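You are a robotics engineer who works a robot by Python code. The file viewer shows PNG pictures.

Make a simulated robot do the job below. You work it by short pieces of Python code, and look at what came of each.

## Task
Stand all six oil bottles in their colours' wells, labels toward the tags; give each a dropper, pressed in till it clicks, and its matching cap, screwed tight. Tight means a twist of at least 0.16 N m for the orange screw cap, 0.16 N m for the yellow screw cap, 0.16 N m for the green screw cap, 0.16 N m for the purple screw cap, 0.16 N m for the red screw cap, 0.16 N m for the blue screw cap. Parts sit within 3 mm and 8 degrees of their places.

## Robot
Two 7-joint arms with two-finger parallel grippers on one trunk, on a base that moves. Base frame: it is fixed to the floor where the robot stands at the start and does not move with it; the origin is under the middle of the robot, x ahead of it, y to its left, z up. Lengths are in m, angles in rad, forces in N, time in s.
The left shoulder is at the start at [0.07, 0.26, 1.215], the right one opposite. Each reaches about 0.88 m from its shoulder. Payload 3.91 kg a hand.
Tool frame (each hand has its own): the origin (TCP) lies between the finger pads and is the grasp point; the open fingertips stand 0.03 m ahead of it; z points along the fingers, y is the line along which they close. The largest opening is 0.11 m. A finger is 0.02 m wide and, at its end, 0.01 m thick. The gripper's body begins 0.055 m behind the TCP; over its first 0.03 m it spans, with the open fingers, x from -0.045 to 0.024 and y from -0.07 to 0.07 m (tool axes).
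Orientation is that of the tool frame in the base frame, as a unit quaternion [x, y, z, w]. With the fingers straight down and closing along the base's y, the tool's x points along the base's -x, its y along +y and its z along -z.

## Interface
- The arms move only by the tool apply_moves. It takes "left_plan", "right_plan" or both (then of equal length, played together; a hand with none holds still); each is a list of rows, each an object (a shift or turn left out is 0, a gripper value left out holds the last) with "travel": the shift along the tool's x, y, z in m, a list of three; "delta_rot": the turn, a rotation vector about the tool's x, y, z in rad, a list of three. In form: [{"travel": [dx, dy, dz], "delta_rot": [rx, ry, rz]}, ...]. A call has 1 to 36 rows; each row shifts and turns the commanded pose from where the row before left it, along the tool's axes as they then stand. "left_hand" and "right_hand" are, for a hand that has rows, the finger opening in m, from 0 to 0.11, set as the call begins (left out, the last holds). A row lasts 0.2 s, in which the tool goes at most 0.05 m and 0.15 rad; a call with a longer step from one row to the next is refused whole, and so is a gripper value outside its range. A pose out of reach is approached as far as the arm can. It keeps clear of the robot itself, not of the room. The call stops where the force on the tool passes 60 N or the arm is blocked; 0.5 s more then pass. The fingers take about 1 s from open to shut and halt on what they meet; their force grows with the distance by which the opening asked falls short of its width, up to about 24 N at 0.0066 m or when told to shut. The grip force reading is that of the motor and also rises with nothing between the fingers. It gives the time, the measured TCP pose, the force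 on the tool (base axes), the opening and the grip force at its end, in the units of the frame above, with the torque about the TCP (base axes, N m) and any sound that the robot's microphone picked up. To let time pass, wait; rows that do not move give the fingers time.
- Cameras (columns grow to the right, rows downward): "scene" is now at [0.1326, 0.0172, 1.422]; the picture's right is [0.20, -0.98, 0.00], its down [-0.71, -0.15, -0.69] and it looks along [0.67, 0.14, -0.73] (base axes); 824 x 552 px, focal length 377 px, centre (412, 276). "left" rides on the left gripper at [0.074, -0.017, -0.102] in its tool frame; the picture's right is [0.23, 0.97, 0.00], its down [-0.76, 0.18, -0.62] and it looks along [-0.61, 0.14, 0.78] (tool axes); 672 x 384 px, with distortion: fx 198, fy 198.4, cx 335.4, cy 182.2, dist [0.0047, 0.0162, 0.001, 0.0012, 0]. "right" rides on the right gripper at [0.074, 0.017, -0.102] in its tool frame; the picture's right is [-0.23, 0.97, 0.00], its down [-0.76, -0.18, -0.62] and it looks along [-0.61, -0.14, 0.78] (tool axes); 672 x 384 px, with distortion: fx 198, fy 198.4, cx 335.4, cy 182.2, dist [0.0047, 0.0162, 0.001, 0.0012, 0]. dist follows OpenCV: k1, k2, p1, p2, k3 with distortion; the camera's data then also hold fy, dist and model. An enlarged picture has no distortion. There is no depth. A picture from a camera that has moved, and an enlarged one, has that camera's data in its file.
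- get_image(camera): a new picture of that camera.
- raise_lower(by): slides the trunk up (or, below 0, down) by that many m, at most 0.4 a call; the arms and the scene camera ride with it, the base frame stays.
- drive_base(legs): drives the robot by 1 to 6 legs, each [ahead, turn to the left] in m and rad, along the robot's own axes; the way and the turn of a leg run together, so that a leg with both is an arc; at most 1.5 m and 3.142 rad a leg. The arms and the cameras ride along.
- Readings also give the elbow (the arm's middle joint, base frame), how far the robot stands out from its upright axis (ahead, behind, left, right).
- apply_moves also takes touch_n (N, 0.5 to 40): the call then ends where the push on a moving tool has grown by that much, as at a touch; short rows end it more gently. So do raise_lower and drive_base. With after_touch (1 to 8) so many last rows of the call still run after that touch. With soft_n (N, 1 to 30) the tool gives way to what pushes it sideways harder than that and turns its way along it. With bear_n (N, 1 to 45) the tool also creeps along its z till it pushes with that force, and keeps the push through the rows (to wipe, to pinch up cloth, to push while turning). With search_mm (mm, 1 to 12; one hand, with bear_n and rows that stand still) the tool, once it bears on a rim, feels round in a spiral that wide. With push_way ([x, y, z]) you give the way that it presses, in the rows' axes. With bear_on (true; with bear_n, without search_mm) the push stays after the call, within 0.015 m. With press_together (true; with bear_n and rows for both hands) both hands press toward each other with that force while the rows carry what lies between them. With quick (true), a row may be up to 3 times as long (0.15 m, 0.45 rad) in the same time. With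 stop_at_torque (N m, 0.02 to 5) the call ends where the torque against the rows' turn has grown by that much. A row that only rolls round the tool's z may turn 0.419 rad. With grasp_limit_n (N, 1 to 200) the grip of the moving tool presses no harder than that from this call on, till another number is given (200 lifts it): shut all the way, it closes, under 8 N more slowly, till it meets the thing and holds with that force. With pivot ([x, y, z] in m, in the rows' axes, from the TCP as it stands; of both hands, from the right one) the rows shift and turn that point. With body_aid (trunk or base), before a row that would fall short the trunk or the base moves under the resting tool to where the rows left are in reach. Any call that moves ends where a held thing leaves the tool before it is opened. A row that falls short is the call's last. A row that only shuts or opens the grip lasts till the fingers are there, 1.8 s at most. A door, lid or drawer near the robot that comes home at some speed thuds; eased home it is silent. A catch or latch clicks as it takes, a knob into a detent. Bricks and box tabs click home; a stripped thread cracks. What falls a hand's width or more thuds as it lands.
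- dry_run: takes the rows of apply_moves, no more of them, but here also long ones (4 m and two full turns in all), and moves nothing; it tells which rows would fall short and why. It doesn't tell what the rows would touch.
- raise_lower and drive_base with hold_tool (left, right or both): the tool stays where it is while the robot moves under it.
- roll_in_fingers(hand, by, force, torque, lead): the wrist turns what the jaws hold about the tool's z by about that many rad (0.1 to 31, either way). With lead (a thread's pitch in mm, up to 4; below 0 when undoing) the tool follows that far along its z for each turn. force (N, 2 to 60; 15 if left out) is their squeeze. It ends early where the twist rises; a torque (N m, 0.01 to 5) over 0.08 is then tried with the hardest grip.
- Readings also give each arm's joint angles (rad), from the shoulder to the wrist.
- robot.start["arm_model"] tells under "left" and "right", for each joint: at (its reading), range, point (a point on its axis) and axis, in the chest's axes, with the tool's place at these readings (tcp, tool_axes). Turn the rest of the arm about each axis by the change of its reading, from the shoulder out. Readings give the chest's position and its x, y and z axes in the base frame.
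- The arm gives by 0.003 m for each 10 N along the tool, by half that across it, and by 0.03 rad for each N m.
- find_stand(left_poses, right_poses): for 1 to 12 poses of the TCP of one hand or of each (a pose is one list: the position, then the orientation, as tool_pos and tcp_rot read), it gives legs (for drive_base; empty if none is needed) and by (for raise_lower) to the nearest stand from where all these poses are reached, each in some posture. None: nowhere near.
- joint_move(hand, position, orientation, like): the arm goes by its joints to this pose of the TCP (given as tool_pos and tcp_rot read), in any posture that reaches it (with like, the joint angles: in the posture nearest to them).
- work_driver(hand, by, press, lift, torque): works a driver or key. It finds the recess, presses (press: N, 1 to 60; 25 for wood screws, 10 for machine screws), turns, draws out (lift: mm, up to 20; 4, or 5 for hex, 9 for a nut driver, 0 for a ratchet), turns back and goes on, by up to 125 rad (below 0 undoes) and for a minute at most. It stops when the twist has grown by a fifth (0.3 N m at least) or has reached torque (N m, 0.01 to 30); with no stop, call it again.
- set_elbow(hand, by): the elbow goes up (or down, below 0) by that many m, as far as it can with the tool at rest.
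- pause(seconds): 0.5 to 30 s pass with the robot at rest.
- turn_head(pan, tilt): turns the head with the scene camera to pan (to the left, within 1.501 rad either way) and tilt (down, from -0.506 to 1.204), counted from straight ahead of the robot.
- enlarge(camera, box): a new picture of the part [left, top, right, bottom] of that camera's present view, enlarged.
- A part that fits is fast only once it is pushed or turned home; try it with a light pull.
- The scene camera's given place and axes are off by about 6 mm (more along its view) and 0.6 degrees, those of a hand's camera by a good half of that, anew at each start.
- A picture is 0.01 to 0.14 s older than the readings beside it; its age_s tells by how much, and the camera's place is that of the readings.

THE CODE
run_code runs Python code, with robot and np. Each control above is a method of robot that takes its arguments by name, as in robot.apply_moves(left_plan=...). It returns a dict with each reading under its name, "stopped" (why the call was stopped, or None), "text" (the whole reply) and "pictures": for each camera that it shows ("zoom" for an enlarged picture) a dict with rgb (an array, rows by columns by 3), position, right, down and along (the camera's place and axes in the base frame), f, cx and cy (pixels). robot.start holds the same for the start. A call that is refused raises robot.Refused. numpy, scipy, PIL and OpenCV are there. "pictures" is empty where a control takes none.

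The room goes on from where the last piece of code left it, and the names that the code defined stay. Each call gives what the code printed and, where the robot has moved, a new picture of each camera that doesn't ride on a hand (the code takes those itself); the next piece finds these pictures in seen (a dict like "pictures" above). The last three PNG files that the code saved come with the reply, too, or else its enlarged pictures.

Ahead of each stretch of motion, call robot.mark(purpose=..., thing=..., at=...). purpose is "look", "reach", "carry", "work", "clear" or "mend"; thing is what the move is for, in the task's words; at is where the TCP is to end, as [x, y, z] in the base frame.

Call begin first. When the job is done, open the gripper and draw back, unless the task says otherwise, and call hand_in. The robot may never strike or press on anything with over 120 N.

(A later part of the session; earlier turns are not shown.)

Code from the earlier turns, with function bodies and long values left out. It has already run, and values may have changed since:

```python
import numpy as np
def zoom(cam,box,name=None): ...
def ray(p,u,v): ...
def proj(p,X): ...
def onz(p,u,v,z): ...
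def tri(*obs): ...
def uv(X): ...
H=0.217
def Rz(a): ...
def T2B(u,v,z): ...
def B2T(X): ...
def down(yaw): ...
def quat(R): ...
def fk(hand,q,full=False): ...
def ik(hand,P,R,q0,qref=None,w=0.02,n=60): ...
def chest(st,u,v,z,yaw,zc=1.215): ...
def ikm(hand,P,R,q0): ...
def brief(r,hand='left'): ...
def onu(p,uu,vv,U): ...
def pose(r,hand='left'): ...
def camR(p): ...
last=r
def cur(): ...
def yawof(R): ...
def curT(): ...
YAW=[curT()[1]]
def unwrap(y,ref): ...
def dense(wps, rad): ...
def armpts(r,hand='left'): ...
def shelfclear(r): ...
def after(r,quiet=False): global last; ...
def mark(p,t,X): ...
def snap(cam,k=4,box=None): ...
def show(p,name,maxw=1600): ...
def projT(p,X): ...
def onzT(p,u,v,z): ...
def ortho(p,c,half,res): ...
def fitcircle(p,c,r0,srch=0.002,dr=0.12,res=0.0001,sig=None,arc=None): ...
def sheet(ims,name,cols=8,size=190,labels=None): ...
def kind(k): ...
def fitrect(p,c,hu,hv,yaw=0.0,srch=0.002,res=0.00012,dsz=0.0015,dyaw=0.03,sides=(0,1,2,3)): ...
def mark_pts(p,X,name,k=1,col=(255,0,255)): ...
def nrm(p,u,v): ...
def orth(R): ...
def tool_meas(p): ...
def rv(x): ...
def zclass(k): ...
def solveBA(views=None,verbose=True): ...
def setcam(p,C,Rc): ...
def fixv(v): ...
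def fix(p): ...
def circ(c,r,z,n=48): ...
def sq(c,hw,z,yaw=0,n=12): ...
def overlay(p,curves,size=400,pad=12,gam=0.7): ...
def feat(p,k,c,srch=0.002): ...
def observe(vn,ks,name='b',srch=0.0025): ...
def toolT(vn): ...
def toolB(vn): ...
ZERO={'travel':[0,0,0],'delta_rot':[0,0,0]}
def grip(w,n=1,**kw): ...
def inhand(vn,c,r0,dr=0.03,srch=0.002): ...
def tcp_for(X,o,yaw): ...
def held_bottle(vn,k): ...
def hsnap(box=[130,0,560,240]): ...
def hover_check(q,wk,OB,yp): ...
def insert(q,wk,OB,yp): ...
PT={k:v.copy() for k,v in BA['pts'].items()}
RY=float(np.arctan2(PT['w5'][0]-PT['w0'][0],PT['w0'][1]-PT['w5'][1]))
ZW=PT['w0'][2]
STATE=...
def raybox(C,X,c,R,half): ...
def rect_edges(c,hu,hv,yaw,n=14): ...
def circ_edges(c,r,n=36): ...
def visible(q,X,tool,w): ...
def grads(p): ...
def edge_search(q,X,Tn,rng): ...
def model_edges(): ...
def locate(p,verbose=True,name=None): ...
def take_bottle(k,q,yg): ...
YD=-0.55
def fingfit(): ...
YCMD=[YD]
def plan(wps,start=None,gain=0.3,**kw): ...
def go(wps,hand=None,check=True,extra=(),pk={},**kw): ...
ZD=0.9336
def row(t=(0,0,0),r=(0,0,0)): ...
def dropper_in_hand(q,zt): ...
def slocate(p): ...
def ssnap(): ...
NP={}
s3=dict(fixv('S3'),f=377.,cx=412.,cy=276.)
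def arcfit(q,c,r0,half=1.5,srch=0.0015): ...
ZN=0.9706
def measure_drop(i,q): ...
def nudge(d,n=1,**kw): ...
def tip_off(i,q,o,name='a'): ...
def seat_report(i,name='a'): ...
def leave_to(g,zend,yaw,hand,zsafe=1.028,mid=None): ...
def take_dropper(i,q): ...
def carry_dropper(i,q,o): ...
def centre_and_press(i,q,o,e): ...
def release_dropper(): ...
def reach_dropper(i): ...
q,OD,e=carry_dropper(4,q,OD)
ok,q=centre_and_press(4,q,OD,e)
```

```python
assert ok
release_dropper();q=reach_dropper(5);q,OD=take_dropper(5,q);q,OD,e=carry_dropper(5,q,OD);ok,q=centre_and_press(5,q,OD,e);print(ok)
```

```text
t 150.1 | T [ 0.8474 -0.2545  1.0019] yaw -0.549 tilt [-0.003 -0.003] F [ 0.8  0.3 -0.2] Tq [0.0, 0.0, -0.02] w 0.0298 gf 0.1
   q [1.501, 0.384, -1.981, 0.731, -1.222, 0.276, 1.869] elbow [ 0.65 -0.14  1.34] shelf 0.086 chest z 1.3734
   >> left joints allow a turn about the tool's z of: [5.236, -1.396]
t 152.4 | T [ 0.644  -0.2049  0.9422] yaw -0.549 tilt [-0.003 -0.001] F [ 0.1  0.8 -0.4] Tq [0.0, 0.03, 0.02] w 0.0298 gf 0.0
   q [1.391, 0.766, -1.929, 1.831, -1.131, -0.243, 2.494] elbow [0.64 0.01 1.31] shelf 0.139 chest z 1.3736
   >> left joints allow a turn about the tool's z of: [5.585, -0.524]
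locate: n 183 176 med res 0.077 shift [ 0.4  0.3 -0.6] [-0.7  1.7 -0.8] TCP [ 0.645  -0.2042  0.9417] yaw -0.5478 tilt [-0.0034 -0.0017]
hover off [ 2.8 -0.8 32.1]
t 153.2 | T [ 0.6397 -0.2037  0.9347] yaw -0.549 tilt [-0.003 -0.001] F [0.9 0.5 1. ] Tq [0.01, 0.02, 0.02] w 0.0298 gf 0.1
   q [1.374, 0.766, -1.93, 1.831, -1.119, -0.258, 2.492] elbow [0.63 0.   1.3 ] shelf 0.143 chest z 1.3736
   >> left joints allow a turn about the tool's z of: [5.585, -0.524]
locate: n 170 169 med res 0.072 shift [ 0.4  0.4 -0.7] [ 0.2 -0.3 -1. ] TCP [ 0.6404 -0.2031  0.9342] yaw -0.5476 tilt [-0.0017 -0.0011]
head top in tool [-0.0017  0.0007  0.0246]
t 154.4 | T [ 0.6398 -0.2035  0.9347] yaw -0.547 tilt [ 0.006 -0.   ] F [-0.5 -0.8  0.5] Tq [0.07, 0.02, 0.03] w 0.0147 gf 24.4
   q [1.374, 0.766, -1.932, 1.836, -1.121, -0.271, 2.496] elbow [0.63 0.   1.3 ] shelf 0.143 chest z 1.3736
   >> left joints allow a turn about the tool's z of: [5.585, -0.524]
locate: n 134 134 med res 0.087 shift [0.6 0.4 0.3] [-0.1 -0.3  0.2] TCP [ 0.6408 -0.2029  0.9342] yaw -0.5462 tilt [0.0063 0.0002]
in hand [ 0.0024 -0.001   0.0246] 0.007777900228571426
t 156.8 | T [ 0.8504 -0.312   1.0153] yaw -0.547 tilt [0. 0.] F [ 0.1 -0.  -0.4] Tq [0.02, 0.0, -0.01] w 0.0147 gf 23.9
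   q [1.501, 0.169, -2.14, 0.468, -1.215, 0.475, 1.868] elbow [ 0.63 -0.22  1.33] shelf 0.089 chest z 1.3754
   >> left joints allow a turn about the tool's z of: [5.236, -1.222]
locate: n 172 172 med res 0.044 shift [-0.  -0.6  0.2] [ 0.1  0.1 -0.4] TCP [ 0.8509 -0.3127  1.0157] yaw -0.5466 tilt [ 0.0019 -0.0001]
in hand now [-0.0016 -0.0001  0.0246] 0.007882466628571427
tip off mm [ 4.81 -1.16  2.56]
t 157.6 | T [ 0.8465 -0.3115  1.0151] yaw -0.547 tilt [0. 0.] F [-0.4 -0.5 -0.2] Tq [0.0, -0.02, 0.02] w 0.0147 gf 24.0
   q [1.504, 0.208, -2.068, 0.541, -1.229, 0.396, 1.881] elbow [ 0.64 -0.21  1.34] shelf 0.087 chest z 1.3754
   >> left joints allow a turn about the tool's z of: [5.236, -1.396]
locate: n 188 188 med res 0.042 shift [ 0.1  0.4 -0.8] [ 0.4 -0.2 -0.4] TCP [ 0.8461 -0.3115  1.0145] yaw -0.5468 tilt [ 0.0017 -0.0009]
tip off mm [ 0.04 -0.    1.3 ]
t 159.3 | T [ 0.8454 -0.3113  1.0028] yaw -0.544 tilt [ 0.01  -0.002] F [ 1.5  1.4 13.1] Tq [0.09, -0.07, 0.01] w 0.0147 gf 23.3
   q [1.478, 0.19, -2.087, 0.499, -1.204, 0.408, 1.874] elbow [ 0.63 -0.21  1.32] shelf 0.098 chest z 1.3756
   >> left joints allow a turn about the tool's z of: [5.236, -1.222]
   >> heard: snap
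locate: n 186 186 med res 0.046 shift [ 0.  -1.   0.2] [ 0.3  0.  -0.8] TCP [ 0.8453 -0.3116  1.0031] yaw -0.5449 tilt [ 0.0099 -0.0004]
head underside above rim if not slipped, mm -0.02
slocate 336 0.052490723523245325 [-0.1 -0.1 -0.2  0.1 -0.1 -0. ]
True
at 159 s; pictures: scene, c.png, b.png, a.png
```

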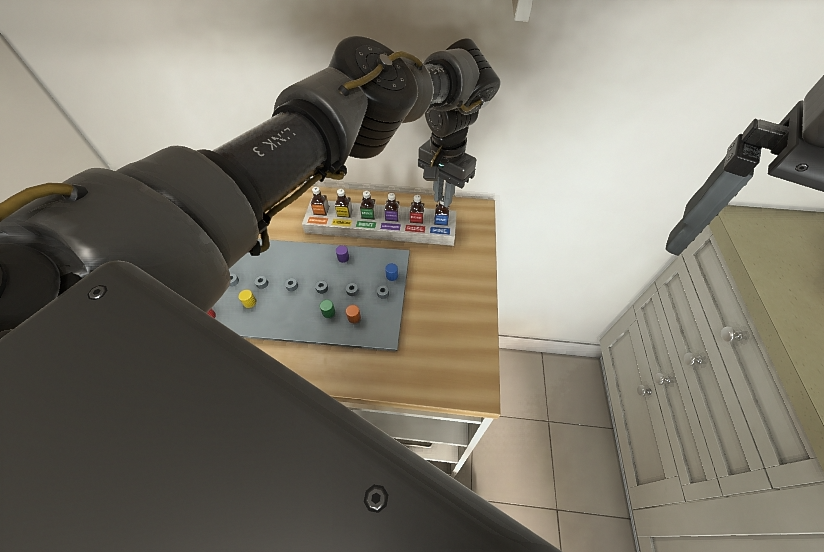

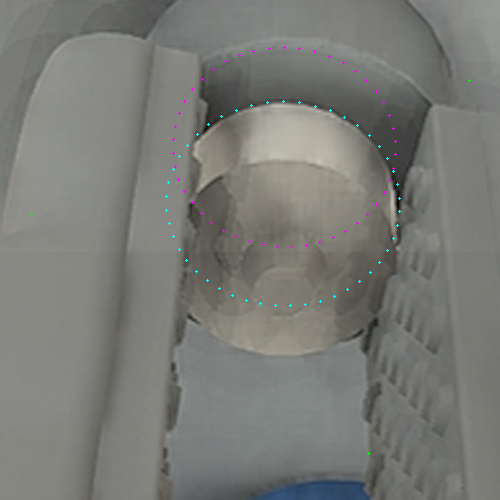

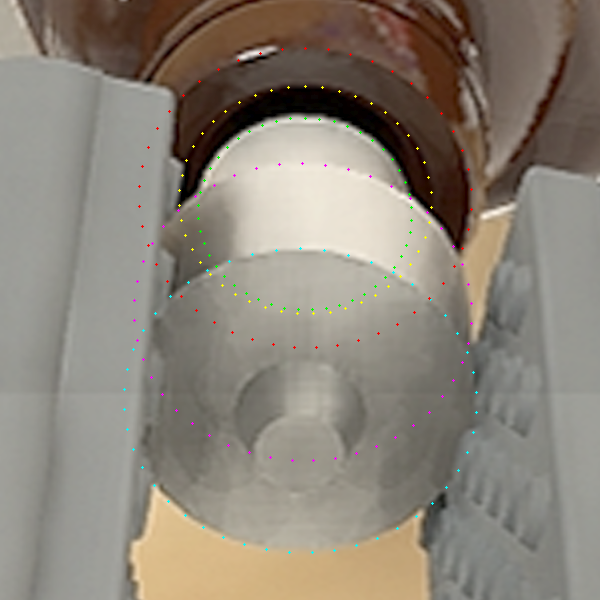

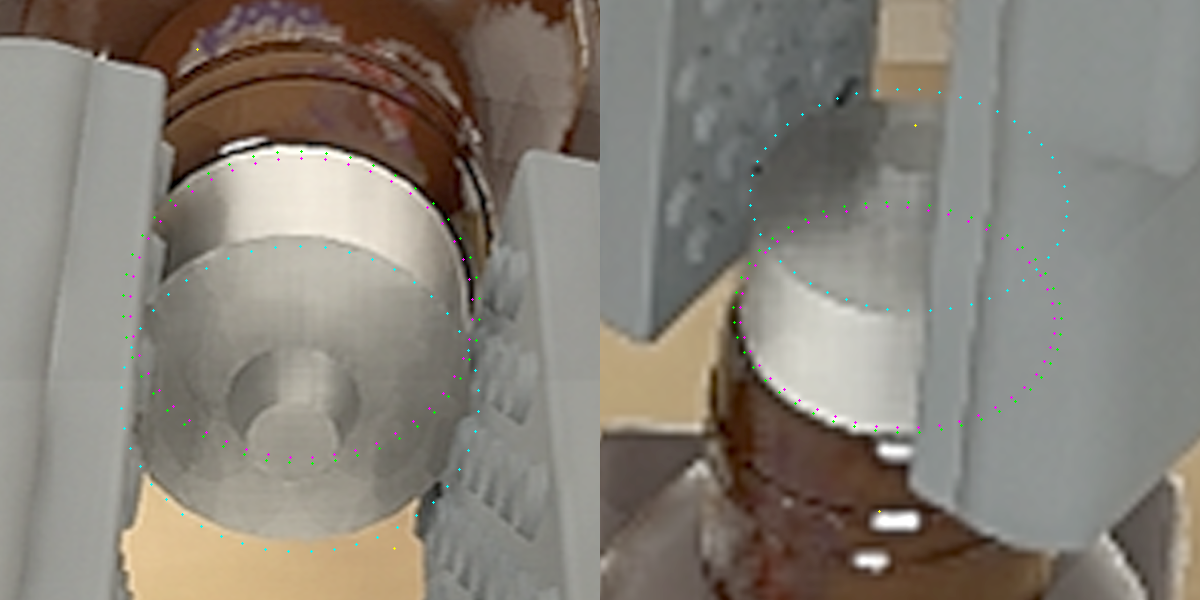

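```python
sc=dict(s3);sc['position']=s3['position']+[0,0,0.0043]
for U in (0.82,0.83,0.845): print('housing left end',onu(sc,286,161,U)-np.array([0.846,-0.0785,0.9827]))
show(q,'a',1400)
Sx=fix(dict(robot.get_image(camera='scene')['pictures']['scene'],cam='scene'))
P,R=q['tool'];u_,v_=proj(Sx,P+R@np.array([0.02,0,-0.09]))[0]
zh=fix(dict(zoom('scene',[u_-68,v_-46,u_+69,v_+46],'b'),cam='scene'))
```

```text
housing left end [-0.026   0.091   0.1222]
housing left end [-0.016   0.0964  0.114 ]
housing left end [-0.001   0.1046  0.1016]
at 159 s; pictures: a.png, b.png
```

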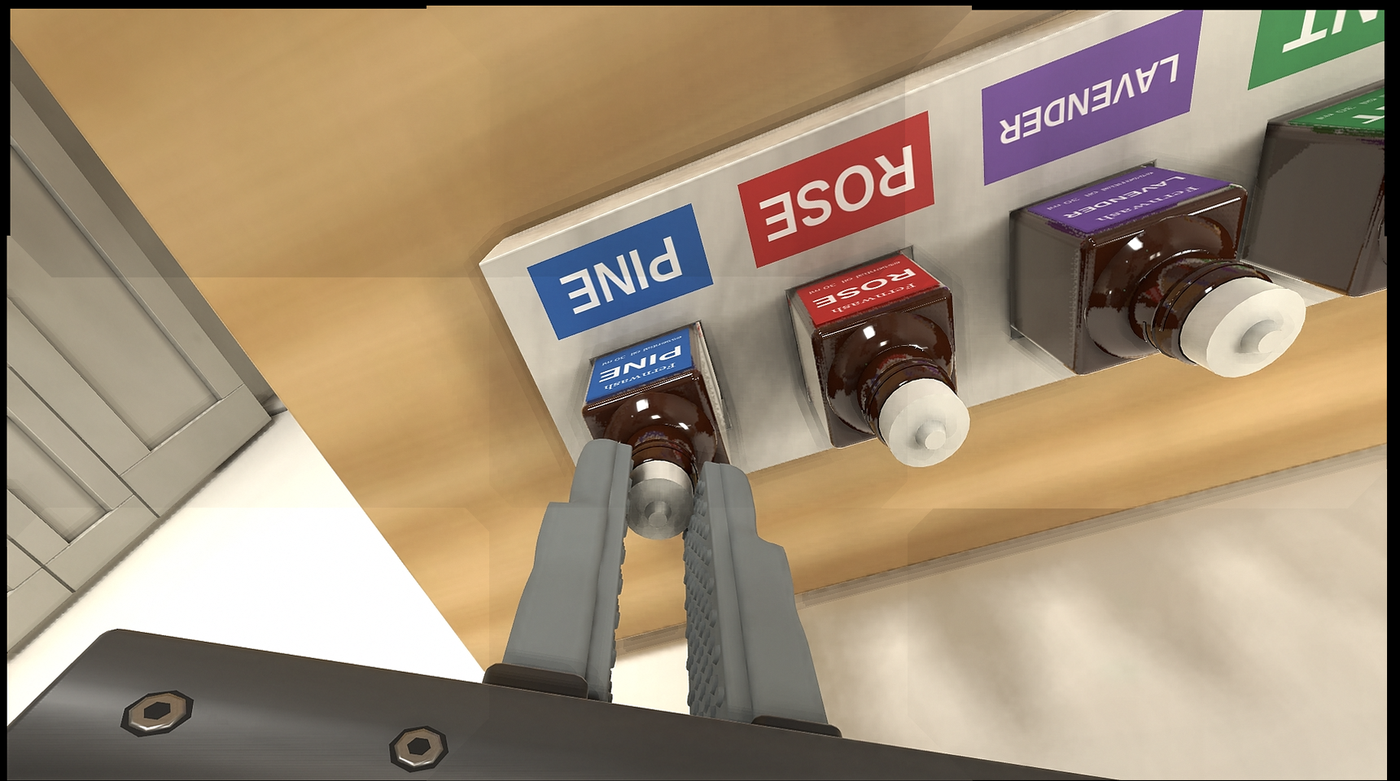

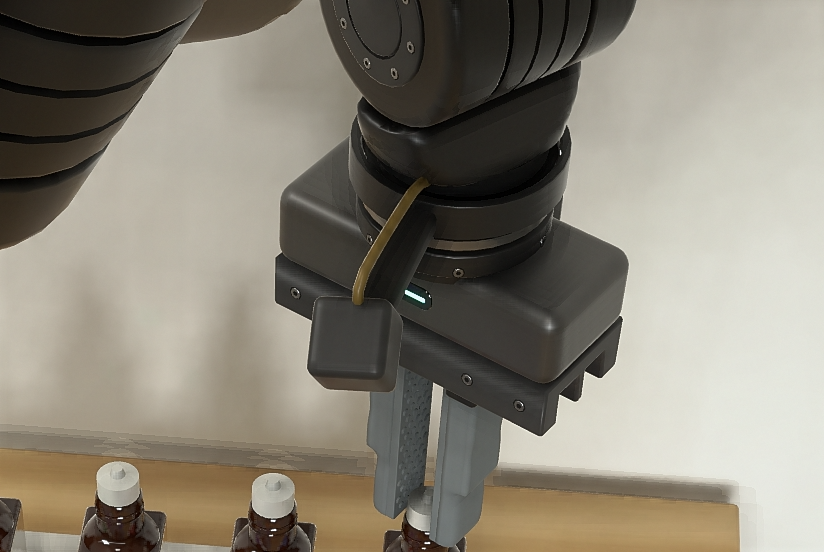

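```python
k=1720/1400
for px in [(1380,447),(1100,518),(820,592),(640,636)]: print('now',onzT(q,px[0]*k,px[1]*k,0.882))
k=1720/1600;l6=fixv('L6')
for px in [(140,651),(500,708),(1010,795),(1570,885)]: print('L6',onzT(l6,px[0]*k,px[1]*k,0.882))
l4=fixv('L4')
for px in [(1583,283),(1380,548),(1150,855)]: print('L4',onzT(l4,px[0]*k,px[1]*k,0.882))
# wall-floor junction seen from the head
for px in [(500,350),(598,356)]: print('skirting foot',onzT(Sx,*px,0.0))
# housing corners, assumed a cube about the lens axis
for px in [(311,305),(309,372),(392,388),(388,303)]:
    o_,d_=ray(zh,*px);o_=R.T@(o_-P);d_=R.T@d_
    print([ (o_+d_*(zz-o_[2])/d_[2]).round(3) for zz in (-0.10,-0.115,-0.13)])
print({k:v.round(4) for k,v in STATE['caps'].items()})
```

```text
now [ 0.9626 -0.0704  0.882 ]
now [ 0.963  -0.1664  0.882 ]
now [ 0.9651 -0.2794  0.882 ]
now [ 0.9646 -0.363   0.882 ]
L6 [ 0.9639 -0.4412  0.882 ]
L6 [ 0.9625 -0.3229  0.882 ]
L6 [ 0.9636 -0.1256  0.882 ]
L6 [0.9617 0.1425 0.882 ]
L4 [ 0.9626 -0.1204  0.882 ]
L4 [ 0.9621 -0.2031  0.882 ]
L4 [ 0.9633 -0.3719  0.882 ]
skirting foot [ 0.9601 -0.6281  0.    ]
skirting foot [ 0.9811 -1.0591  0.    ]
[array([ 0.061,  0.012, -0.1  ]), array([ 0.076,  0.001, -0.115]), array([ 0.091, -0.01 , -0.13 ])]
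[array([ 0.086, -0.006, -0.1  ]), array([ 0.101, -0.017, -0.115]), array([ 0.115, -0.027, -0.13 ])]
[array([ 0.077, -0.031, -0.1  ]), array([ 0.091, -0.04 , -0.115]), array([ 0.106, -0.049, -0.13 ])]
[array([ 0.045, -0.007, -0.1  ]), array([ 0.061, -0.017, -0.115]), array([ 0.076, -0.027, -0.13 ])]
{'red': array([0.5464, 0.1414, 0.9171]), 'yellow': array([0.5886, 0.0702, 0.9171]), 'green': array([ 0.584 , -0.0993,  0.9171]), 'orange': array([ 0.5777, -0.154 ,  0.9171]), 'purple': array([ 0.727 , -0.0988,  0.9171]), 'blue': array([ 0.69  , -0.2158,  0.9171])}
at 159 s; pictures: none, as the robot has not moved
```

```python
assert ok
release_dropper()
ZC=0.928;YC=-0.55
def reach_cap(k,yaw=YC,zsafe=1.028):
    g=STATE['caps'][k];c0,y0=curT();mark('reach',k+' screw cap',(g[0],g[1],ZC))
    f=(c0[0]-0.785)/(c0[0]-g[0])
    wps=[(c0[0],c0[1],zsafe,y0),(0.785,c0[1]+(g[1]-c0[1])*f*0.7,zsafe-0.003,y0+(yaw-y0)*0.3),(g[0],g[1],0.97,yaw),(g[0],g[1],ZC,yaw)]
    go(wps,hand=0.04,pk=dict(rad=[0.012,0.04,0.018]),extra=[ZERO])
    q=locate(hsnap());P,R=q['tool'];print('cap top in tool (map)',R.T@(T2B(*g)-P));return q
q=reach_cap('blue');g=STATE['caps']['blue']
show(overlay(q,[circ(g,0.013,g[2]-0.0007),circ(g,0.013,g[2]-0.0297),circ(g,0.012,g[2]),circ(g,0.025,g[2],4)],size=800),'a')
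```

```text
t 160.2 | T [ 0.8456 -0.3125  1.0022] yaw -0.544 tilt [-0.001 -0.002] F [ 0.2 -0.5  0.4] Tq [0.01, 0.01, 0.01] w 0.0294 gf 0.0
   q [1.478, 0.194, -2.08, 0.504, -1.211, 0.407, 1.874] elbow [ 0.64 -0.21  1.33] shelf 0.098 chest z 1.375
   >> left joints allow a turn about the tool's z of: [5.236, -1.222]
t 162.4 | T [ 0.6887 -0.2135  0.9278] yaw -0.555 tilt [-0.002  0.001] F [ 0.  -0.4  0.3] Tq [0.02, -0.01, 0.0] w 0.0396 gf 0.1
   q [1.351, 0.714, -1.876, 1.604, -1.131, -0.18, 2.33] elbow [ 0.64 -0.01  1.3 ] shelf 0.145 chest z 1.374
   >> left joints allow a turn about the tool's z of: [5.585, -0.698]
locate: n 169 169 med res 0.081 shift [ 1.  -0.6  0.5] [-0.   0.6 -0.9] TCP [ 0.6904 -0.2141  0.9284] yaw -0.555 tilt [-0.0022  0.0019]
cap top in tool (map) [-0.0006 -0.0017  0.0113]
at 162 s; pictures: scene, a.png
```

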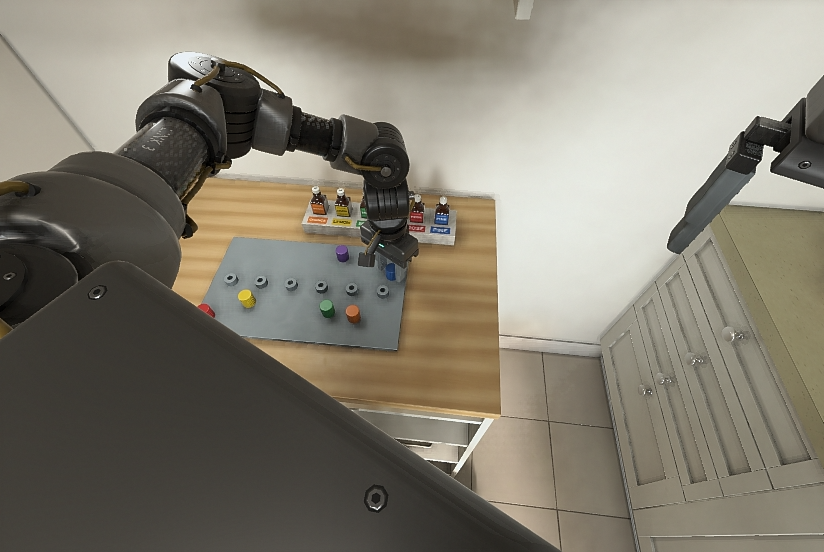

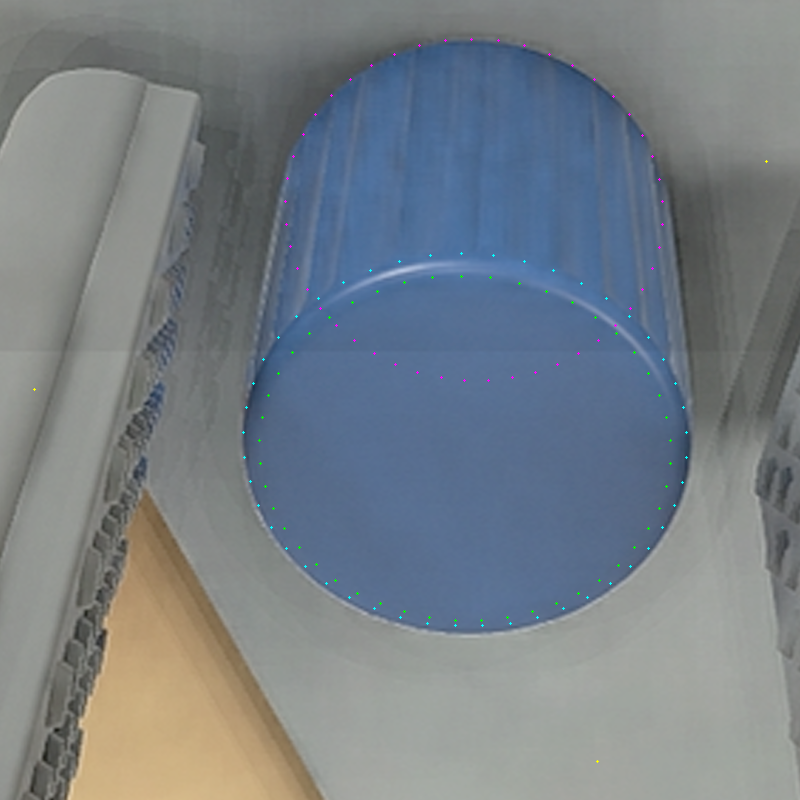

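```python
ZMAT=0.8875
def cap_fit(q,c,zb,srch=0.002):
    """c: rough centre, zb: height of the cap's lower rim; near lower arc and far upper arc"""
    d=B2T(q['position'])-c;a=np.arctan2(-d[0],-d[1])
    Xb,_,_=fitcircle(q,np.r_[c[:2],zb],0.013,srch=srch,dr=0.0,arc=(a-1.2,a+1.2))
    Xt,_,_=fitcircle(q,np.r_[c[:2],zb+0.0297],0.013,srch=srch,dr=0.0,arc=(a+np.pi-1.3,a+np.pi+1.3))
    return Xb,Xt
def cap_view(q,Xb,Xt,extra=[],size=600): return overlay(q,[circ(Xt,0.013,Xt[2]),circ(Xb,0.013,Xb[2])]+extra+[circ(Xb,0.02,Xb[2],3)],size=size)
def take_cap(k,q):
    g=STATE['caps'][k];Xb,Xt=cap_fit(q,g,ZMAT);P,R=q['tool'];o=R.T@(T2B(*Xb)-P);print('before: bottom',o,'top',R.T@(T2B(*Xt)-P))
    assert np.hypot(o[0],o[1])<0.005
    after(robot.apply_moves(left_plan=[row((0.8*(o[0]+0.0002),0.8*o[1],0)),ZERO,ZERO],left_hand=0.0))
    assert 0.022<last['left_gripper_width']<0.028
    STATE['caps'].pop(k);STATE['held']='cap'
    q=locate(hsnap());P,R=q['tool'];c=B2T(P+R@np.array([0.2*o[0],0,0.04]));Xb,Xt=cap_fit(q,c,ZMAT)
    ob,ot=R.T@(T2B(*Xb)-P),R.T@(T2B(*Xt)-P);print('in hand: bottom',ob,'top',ot);show(cap_view(q,Xb,Xt),'c')
    return q,ob,ot
q,OC,OT=take_cap('blue',q)
s=slocate(ssnap());ims=[]
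for i in range(6):
    X,rr,vis=fitcircle(s,np.r_[NP[i][:2],ZN+0.008],0.00797,srch=0.002,dr=0.03);ims.append(vis);print(i,X,((X-NP[i])*1000).round(1),((X-PT[f'w{i}'])*1000).round(1)[:2],round(rr*1000,2));NP[i]=np.r_[X[:2],ZN]
sheet(ims,'b',6,200);show(s,'a')
```

```text
before: bottom [-0.0007 -0.0017  0.0409] top [-0.0004 -0.0016  0.0112]
t 163.1 | T [ 0.6891 -0.216   0.9283] yaw -0.555 tilt [-0.003  0.003] F [0.5 0.3 0.4] Tq [0.01, 0.02, 0.02] w 0.0255 gf 24.2
   q [1.351, 0.71, -1.874, 1.606, -1.131, -0.182, 2.334] elbow [ 0.64 -0.01  1.3 ] shelf 0.145 chest z 1.3726
   >> left joints allow a turn about the tool's z of: [5.585, -0.698]
locate: n 172 172 med res 0.076 shift [ 0.4  0.3 -0.2] [-1.2  1.5 -1.5] TCP [ 0.6899 -0.2159  0.928 ] yaw -0.5551 tilt [-0.0027  0.0029]
in hand: bottom [-0.0001 -0.0002  0.0405] top [ 0.     -0.0001  0.0108]
slocate 277 0.0744062505847521 [-0.2 -0.  -0.2  0.  -0.  -0.1]
0 [ 0.8466 -0.0215  0.9786] [ 0.3 -0.1  8. ] [0.6 0.4] 8.01
1 [ 0.8463 -0.0793  0.9786] [ 0.1 -0.   8. ] [-0.   0.5] 8.0
2 [ 0.847  -0.1385  0.9786] [ 0.1 -0.   8. ] [ 0.4 -0.7] 8.06
3 [ 0.8471 -0.1977  0.9786] [ 0.7 -2.1  8. ] [ 0.3 -1.9] 8.09
4 [ 0.8471 -0.2544  0.9786] [ 0.1 -0.1  8. ] [-0.1 -0.6] 7.93
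5 [ 0.847  -0.3125  0.9786] [-0.5 -0.   8. ] [-0.5 -0.7] 8.07
at 163 s; pictures: scene, c.png, b.png, a.png
```

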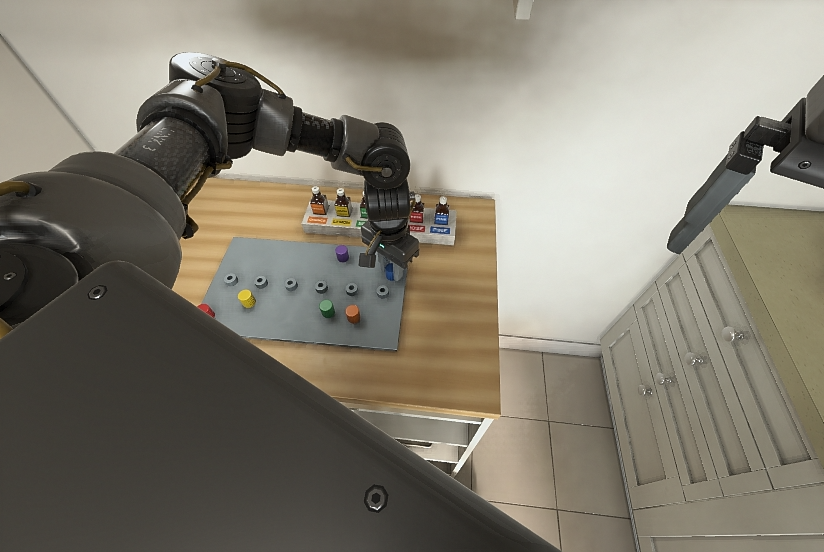

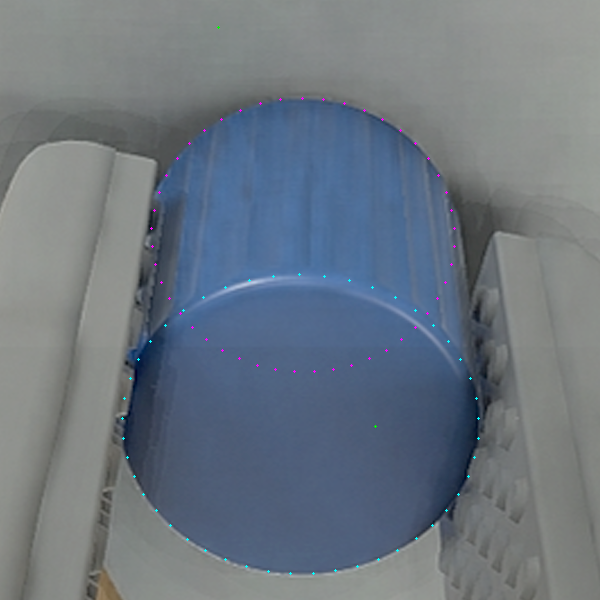

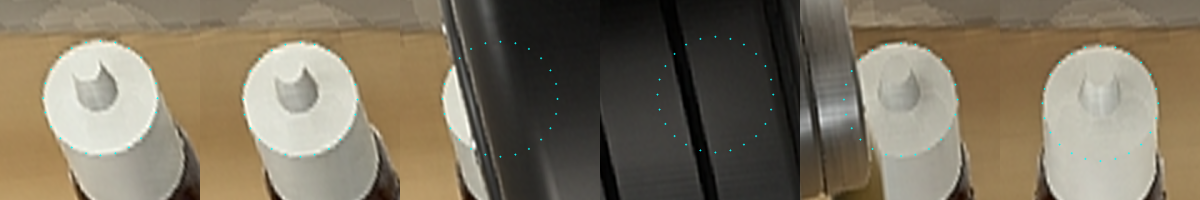

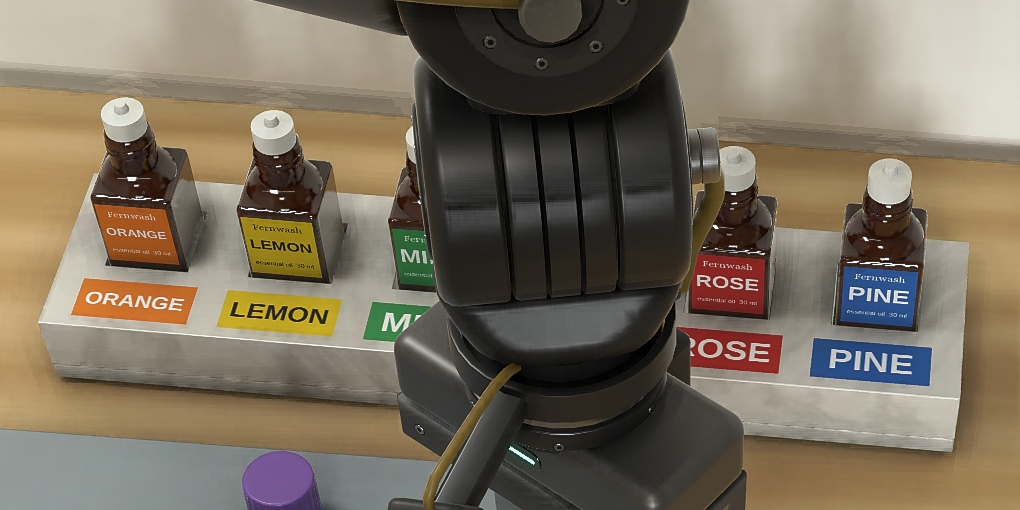

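```python
NP[3]=np.array([0.8465,-0.1957,ZN])
YS=0.5;YE=-2.55
def cap_off(i,q,o,name='a'):
    P,R=q['tool'];b=B2T(P+R@o);n=NP[i];e=b-n;print('cap rim off mm',(e*1000).round(2),'(z above mouth)')
    if name: show(overlay(q,[circ(b,0.013,b[2]+0.0297),circ(b,0.013,b[2]),circ(n,0.00797,ZN+0.008),circ(n,0.00797,ZN),sq(n,0.0155,ZN-0.024,RY)],size=700),name)
    return e
def carry_cap(i,k,q,o):
    n=NP[i];c0=B2T(q['tool'][0]);y0=YAW[0];tp=tcp_for((n[0],n[1],ZN+0.012+0.003),o,YS)
    mark('carry',k+' screw cap',tcp_for((n[0],n[1],ZN-0.01),o,YS))
    f=(0.79-c0[0])/(tp[0]-c0[0])
    go([(c0[0],c0[1],0.975,y0),(0.79,c0[1]+f*(tp[1]-c0[1]),1.033,y0+(YS-y0)*0.7),(tp[0],tp[1],1.033,YS),(*tp,YS)],pk=dict(start=q['tool'],rad=[0.018,0.03,0.006]),extra=[ZERO])
    q=locate(hsnap());return q,cap_off(i,q,o)
q,e=carry_cap(5,'blue',q,OC)
```

```text
t 165.8 | T [ 0.8452 -0.3104  1.0261] yaw 0.498 tilt [0.002 0.002] F [-0.1 -0.1  0.2] Tq [0.0, 0.0, -0.02] w 0.0255 gf 24.0
   q [1.503, 0.209, -1.957, 0.503, -1.309, 0.311, 2.854] elbow [ 0.63 -0.21  1.34] shelf 0.08 chest z 1.3732
   >> left joints allow a turn about the tool's z of: [6.283, -0.349]
locate: n 340 340 med res 0.035 shift [ 0.1 -1.3 -0.3] [-0.6 -0.3 -0.5] TCP [ 0.845  -0.3125  1.0263] yaw 0.498 tilt [0.0037 0.001 ]
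cap rim off mm [-1.54 -0.07 15.14] (z above mouth)
at 166 s; pictures: scene, a.png
```

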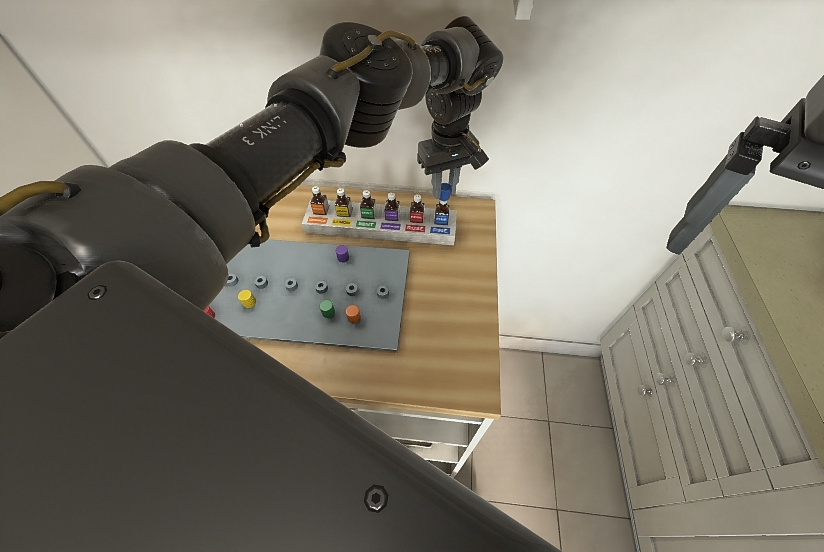

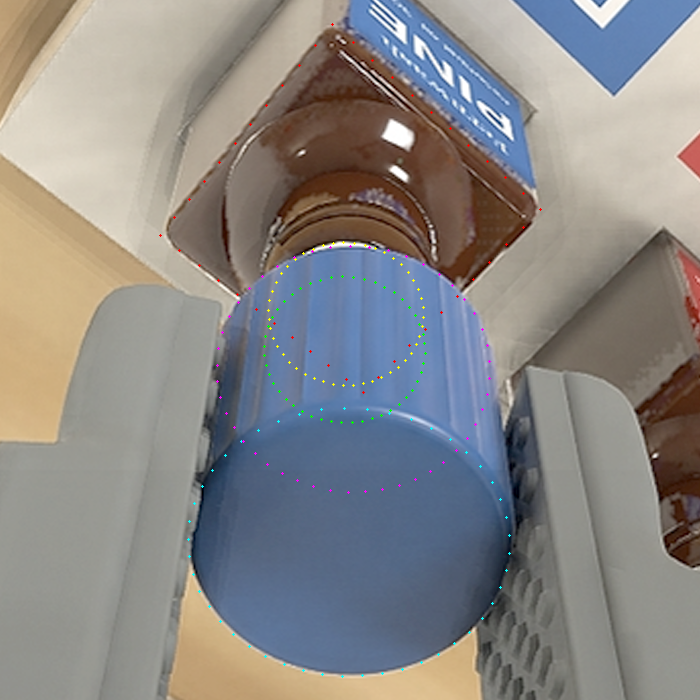

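```python
def set_cap(i,q,o,zend=-0.018):
    n=NP[i];t1=tcp_for((n[0],n[1],ZN+0.011),o,YS);t2=tcp_for((n[0],n[1],ZN+zend),o,YS)
    go([(*t1,YS),(*t2,YS)],pk=dict(start=q['tool'],step=0.004,rad=0.001,ease=False,gain=0.5),touch_n=3)
    q=locate(hsnap());e=cap_off(i,q,o);return q,e
def scene_cap(i,name='b',extra=[]):
    s=slocate(ssnap());n=NP[i];show(overlay(s,[circ(n,0.013,ZN-0.016),circ(n,0.013,ZN+0.014),sq(n,0.0155,ZN-0.024,RY),sq(PT[f'w{i}'],0.01675,ZW,RY)]+extra,size=700),name);return s
q,e=set_cap(5,q,OC);s=scene_cap(5)
```

```text
t 167.9 | T [ 0.8471 -0.312   1.0032] yaw 0.498 tilt [0.001 0.004] F [-0.  -0.1  0.8] Tq [0.02, 0.0, -0.01] w 0.0255 gf 23.8
   q [1.457, 0.143, -2.072, 0.372, -1.258, 0.426, 2.833] elbow [ 0.62 -0.23  1.32] shelf 0.103 chest z 1.3738
   >> left joints allow a turn about the tool's z of: [6.283, -0.175]
   >> stopped in row 8 (left hand): the force on the tool changed by as much as was asked; the commanded pose now lies on the row's line, as far along as the tool got
locate: n 321 321 med res 0.03 shift [ 0.3 -0.3  0.1] [ 0.7  0.1 -1.3] TCP [ 0.8466 -0.3129  1.0034] yaw 0.4979 tilt [0.0008 0.0058]
cap rim off mm [-0.08 -0.29 -7.72] (z above mouth)
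slocate 336 0.052696537627244314 [-0.1 -0.1 -0.2  0.1 -0.  -0.1]
at 168 s; pictures: scene, a.png, b.png
```

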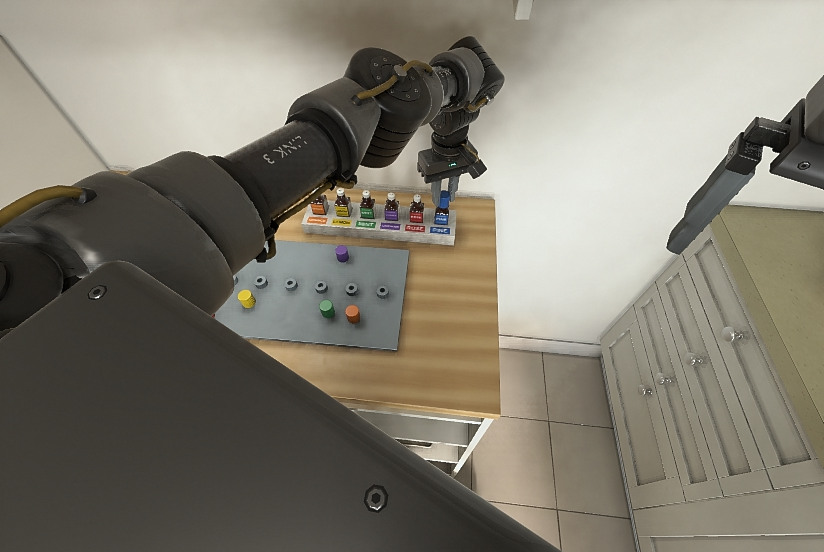

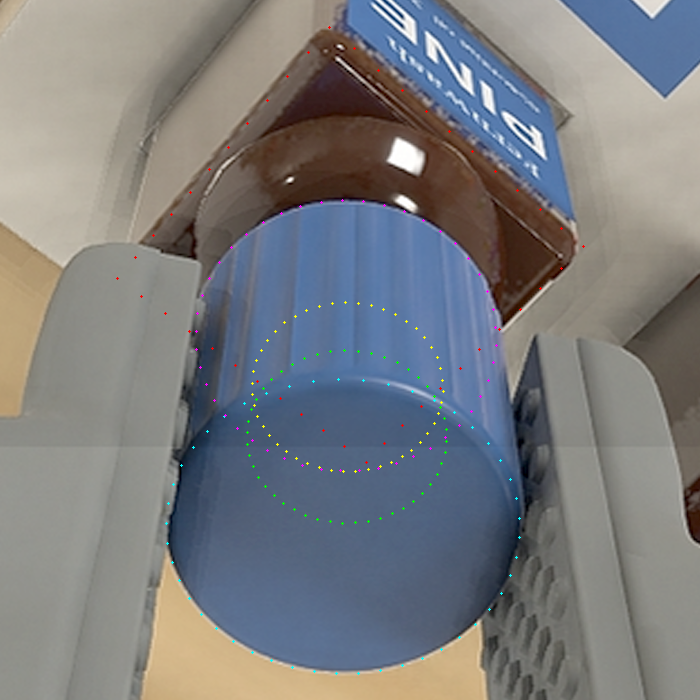

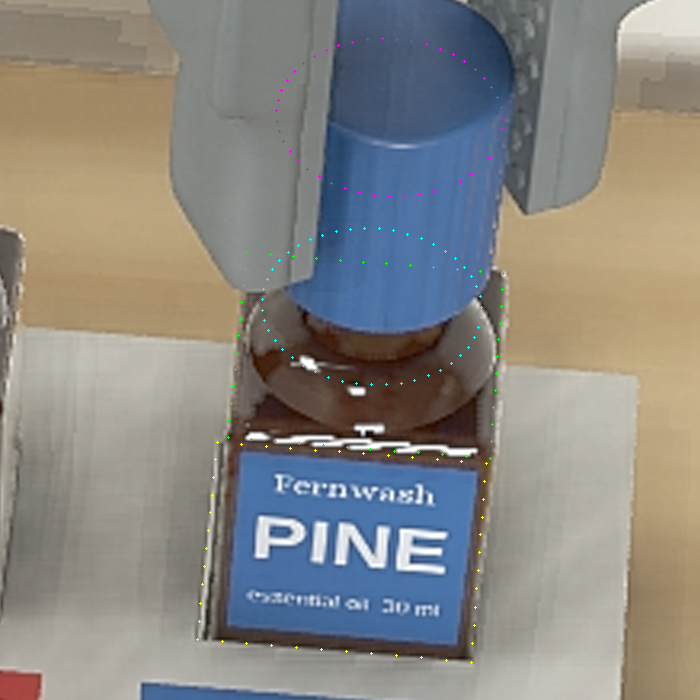

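```python
def turn(ang,step,**kw):
    k=int(np.ceil(abs(ang)/step));y0=YAW[0]
    r=robot.apply_moves(left_plan=[row(r=(0,0,ang/k))]*k,**kw)
    P,R=pose(r);ym=yawof(R)-H
    if r['stopped']:
        d=(y0-ym)*np.sign(ang);d=(d+0.5)%(2*np.pi)-0.5;YAW[0]=y0-np.sign(ang)*d
    else: YAW[0]=y0-ang
    YCMD[0]=YAW[0];after(r);print('   turned',round(y0-YAW[0],3));return r
mark('work','blue screw cap',tcp_for((NP[5][0],NP[5][1],ZN-0.011),OC,0))
r=turn(YAW[0]-YE,0.26,bear_n=4,stop_at_torque=0.12)
q=locate(hsnap(),name='c');e=cap_off(5,q,OC);s=scene_cap(5)
```

```text
t 171.0 | T [ 0.8471 -0.311   1.002 ] yaw -2.553 tilt [-0.003  0.006] F [-1.   3.7  2.6] Tq [0.15, 0.05, -0.01] w 0.0255 gf 24.4
   q [1.62, 0.185, -2.583, 0.801, -0.759, 0.67, 0.34] elbow [ 0.64 -0.2   1.37] shelf 0.083 chest z 1.3741
   >> left joints allow a turn about the tool's z of: [3.316, -3.142]
   turned 3.051
locate: n 126 126 med res 0.063 shift [ 0.3 -0.4 -0.1] [ 0.2 -2.3 -2. ] TCP [ 0.8476 -0.3128  1.0022] yaw -2.5543 tilt [0.0007 0.0044]
cap rim off mm [ 0.46 -0.04 -8.95] (z above mouth)
slocate 336 0.05220369117905737 [-0.2 -0.1 -0.2  0.   0.  -0.1]
at 171 s; pictures: scene, c.png, a.png, b.png
```

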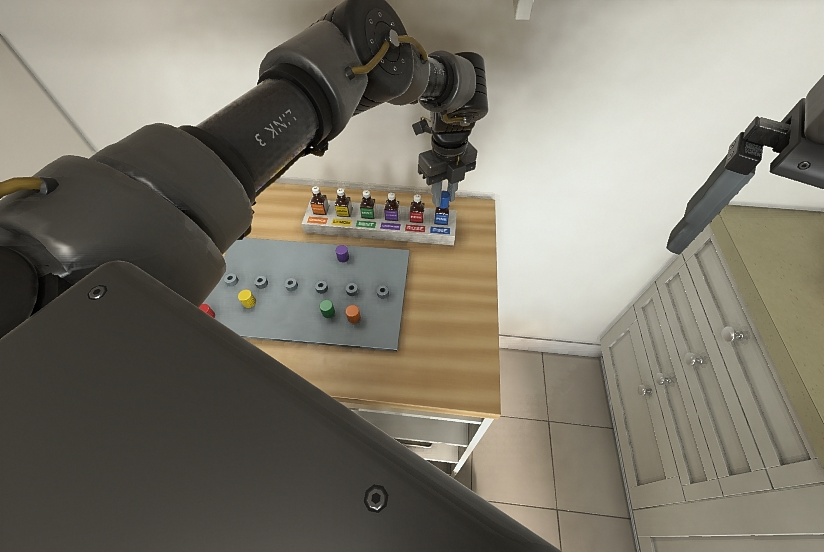

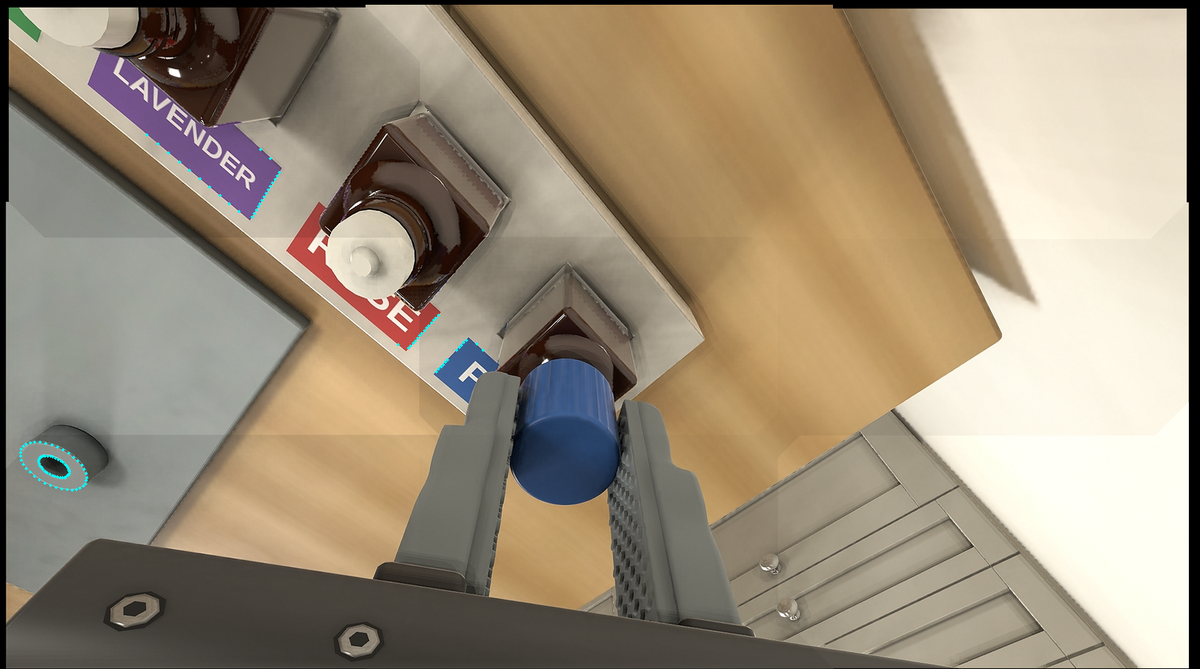

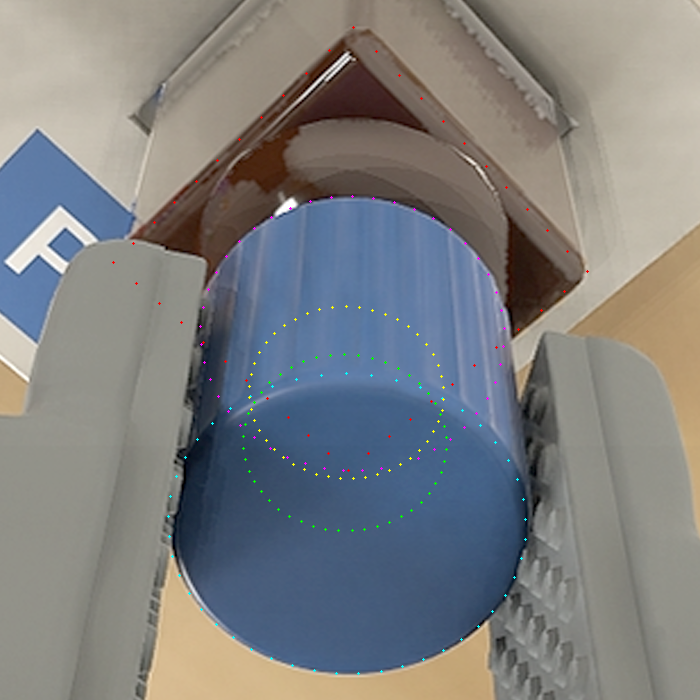

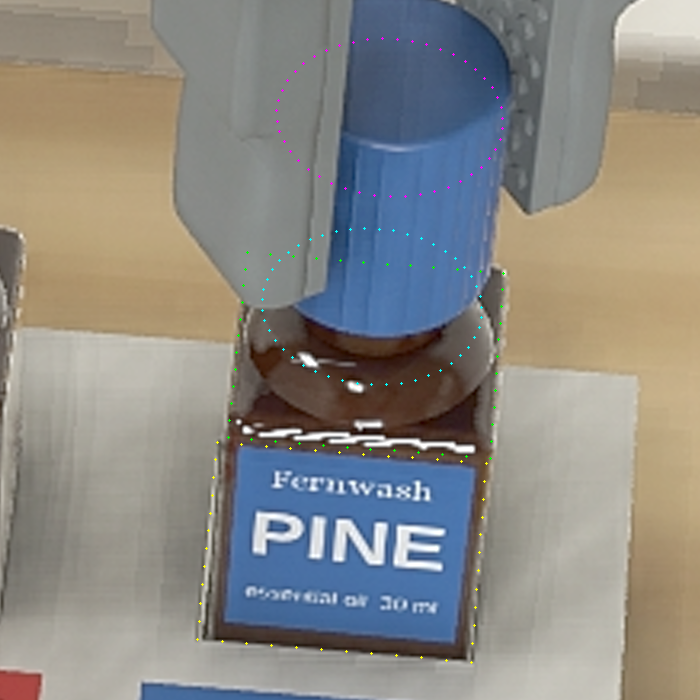

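```python
def rewind(to=YS):
    ang=to-YAW[0];k=int(np.ceil(ang/0.41))
    r=robot.apply_moves(left_plan=[ZERO]+[row(r=(0,0,-ang/k))]*k,left_hand=0.036)
    assert not r['stopped'],r['text']
    YAW[0]=to;YCMD[0]=to;return after(r)
def regrip(i):
    q=locate(hsnap());P,R=q['tool'];c=NP[i]
    d=B2T(q['position'])-c;a=np.arctan2(-d[0],-d[1])
    return q
r=rewind()
q=locate(hsnap());P,R=q['tool'];Xb,Xt=cap_fit(q,NP[5],ZN-0.009);print(Xb,Xt,R.T@(T2B(*Xb)-P));show(cap_view(q,Xb,Xt),'a')
```

```text
t 173.9 | T [ 0.8488 -0.3119  1.0022] yaw 0.513 tilt [ 0.    -0.002] F [0.3 1.2 0.3] Tq [-0.04, 0.0, -0.01] w 0.0355 gf 0.0
   q [1.435, 0.101, -2.093, 0.262, -1.271, 0.471, 2.793] elbow [ 0.62 -0.24  1.31] shelf 0.108 chest z 1.3752
   >> left joints allow a turn about the tool's z of: [6.283, -0.175]
locate: n 313 313 med res 0.038 shift [ 0.2 -1.7 -0.7] [ 0.7 -0.1 -0.5] TCP [ 0.8476 -0.3134  1.0013] yaw 0.5137 tilt [ 0.0004 -0.0014]
[ 0.8471 -0.3122  0.9616] [ 0.847  -0.3123  0.9913] [-0.0002  0.0013  0.0397]
at 174 s; pictures: scene, a.png
```

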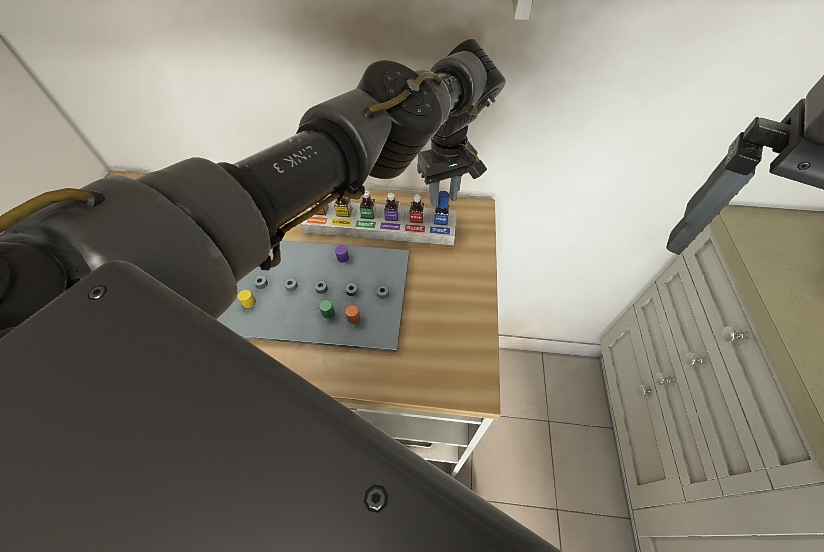

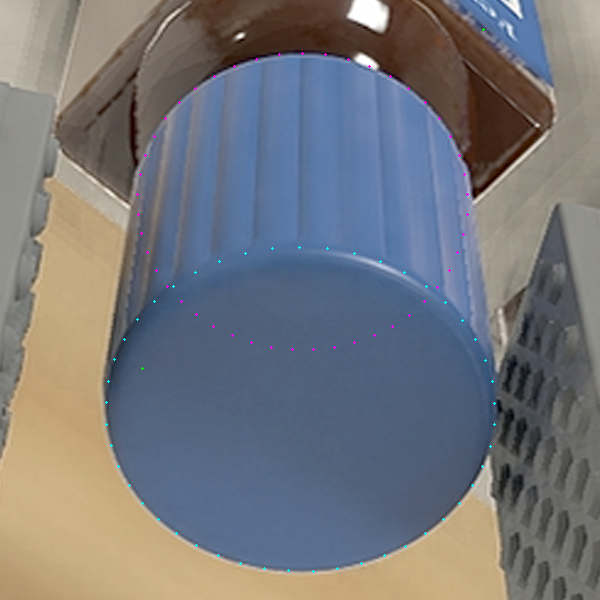

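```python
o=R.T@(T2B(*Xb)-P)
after(robot.apply_moves(left_plan=[row((0.7*o[0],0.7*o[1],0)),ZERO],left_hand=0.0))
r=turn(YAW[0]-YE,0.12,bear_n=3,stop_at_torque=0.10)
q=locate(hsnap());P,R=q['tool'];OC2=R.T@(T2B(*Xb)-P);e=cap_off(5,q,np.r_[0,0,o[2]]);s=scene_cap(5)
```

```text
t 174.9 | T [ 0.8485 -0.3126  1.0017] yaw 0.507 tilt [-0.002 -0.002] F [0.  0.  0.9] Tq [-0.06, 0.03, -0.03] w 0.0256 gf 24.1
   q [1.431, 0.103, -2.072, 0.253, -1.279, 0.456, 2.77] elbow [ 0.62 -0.24  1.31] shelf 0.109 chest z 1.3753
   >> left joints allow a turn about the tool's z of: [6.283, -0.175]
t 180.6 | T [ 0.8477 -0.3113  1.    ] yaw -2.556 tilt [-0.001  0.006] F [0.4 1.8 1.9] Tq [0.18, 0.09, 0.01] w 0.0256 gf 23.8
   q [1.613, 0.183, -2.585, 0.796, -0.757, 0.67, 0.337] elbow [ 0.64 -0.2   1.37] shelf 0.085 chest z 1.3753
   >> left joints allow a turn about the tool's z of: [3.316, -3.316]
   turned 3.063
locate: n 115 115 med res 0.053 shift [ 0.1  0.1 -0. ] [ 0.6 -2.6 -1.1] TCP [ 0.8481 -0.3115  0.9997] yaw -2.556 tilt [0.0003 0.0054]
cap rim off mm [  1.14   1.21 -10.59] (z above mouth)
slocate 336 0.07255539891404261 [-0.2 -0.1 -0.1  0.   0.  -0.2]
at 181 s; pictures: scene, a.png, b.png
```

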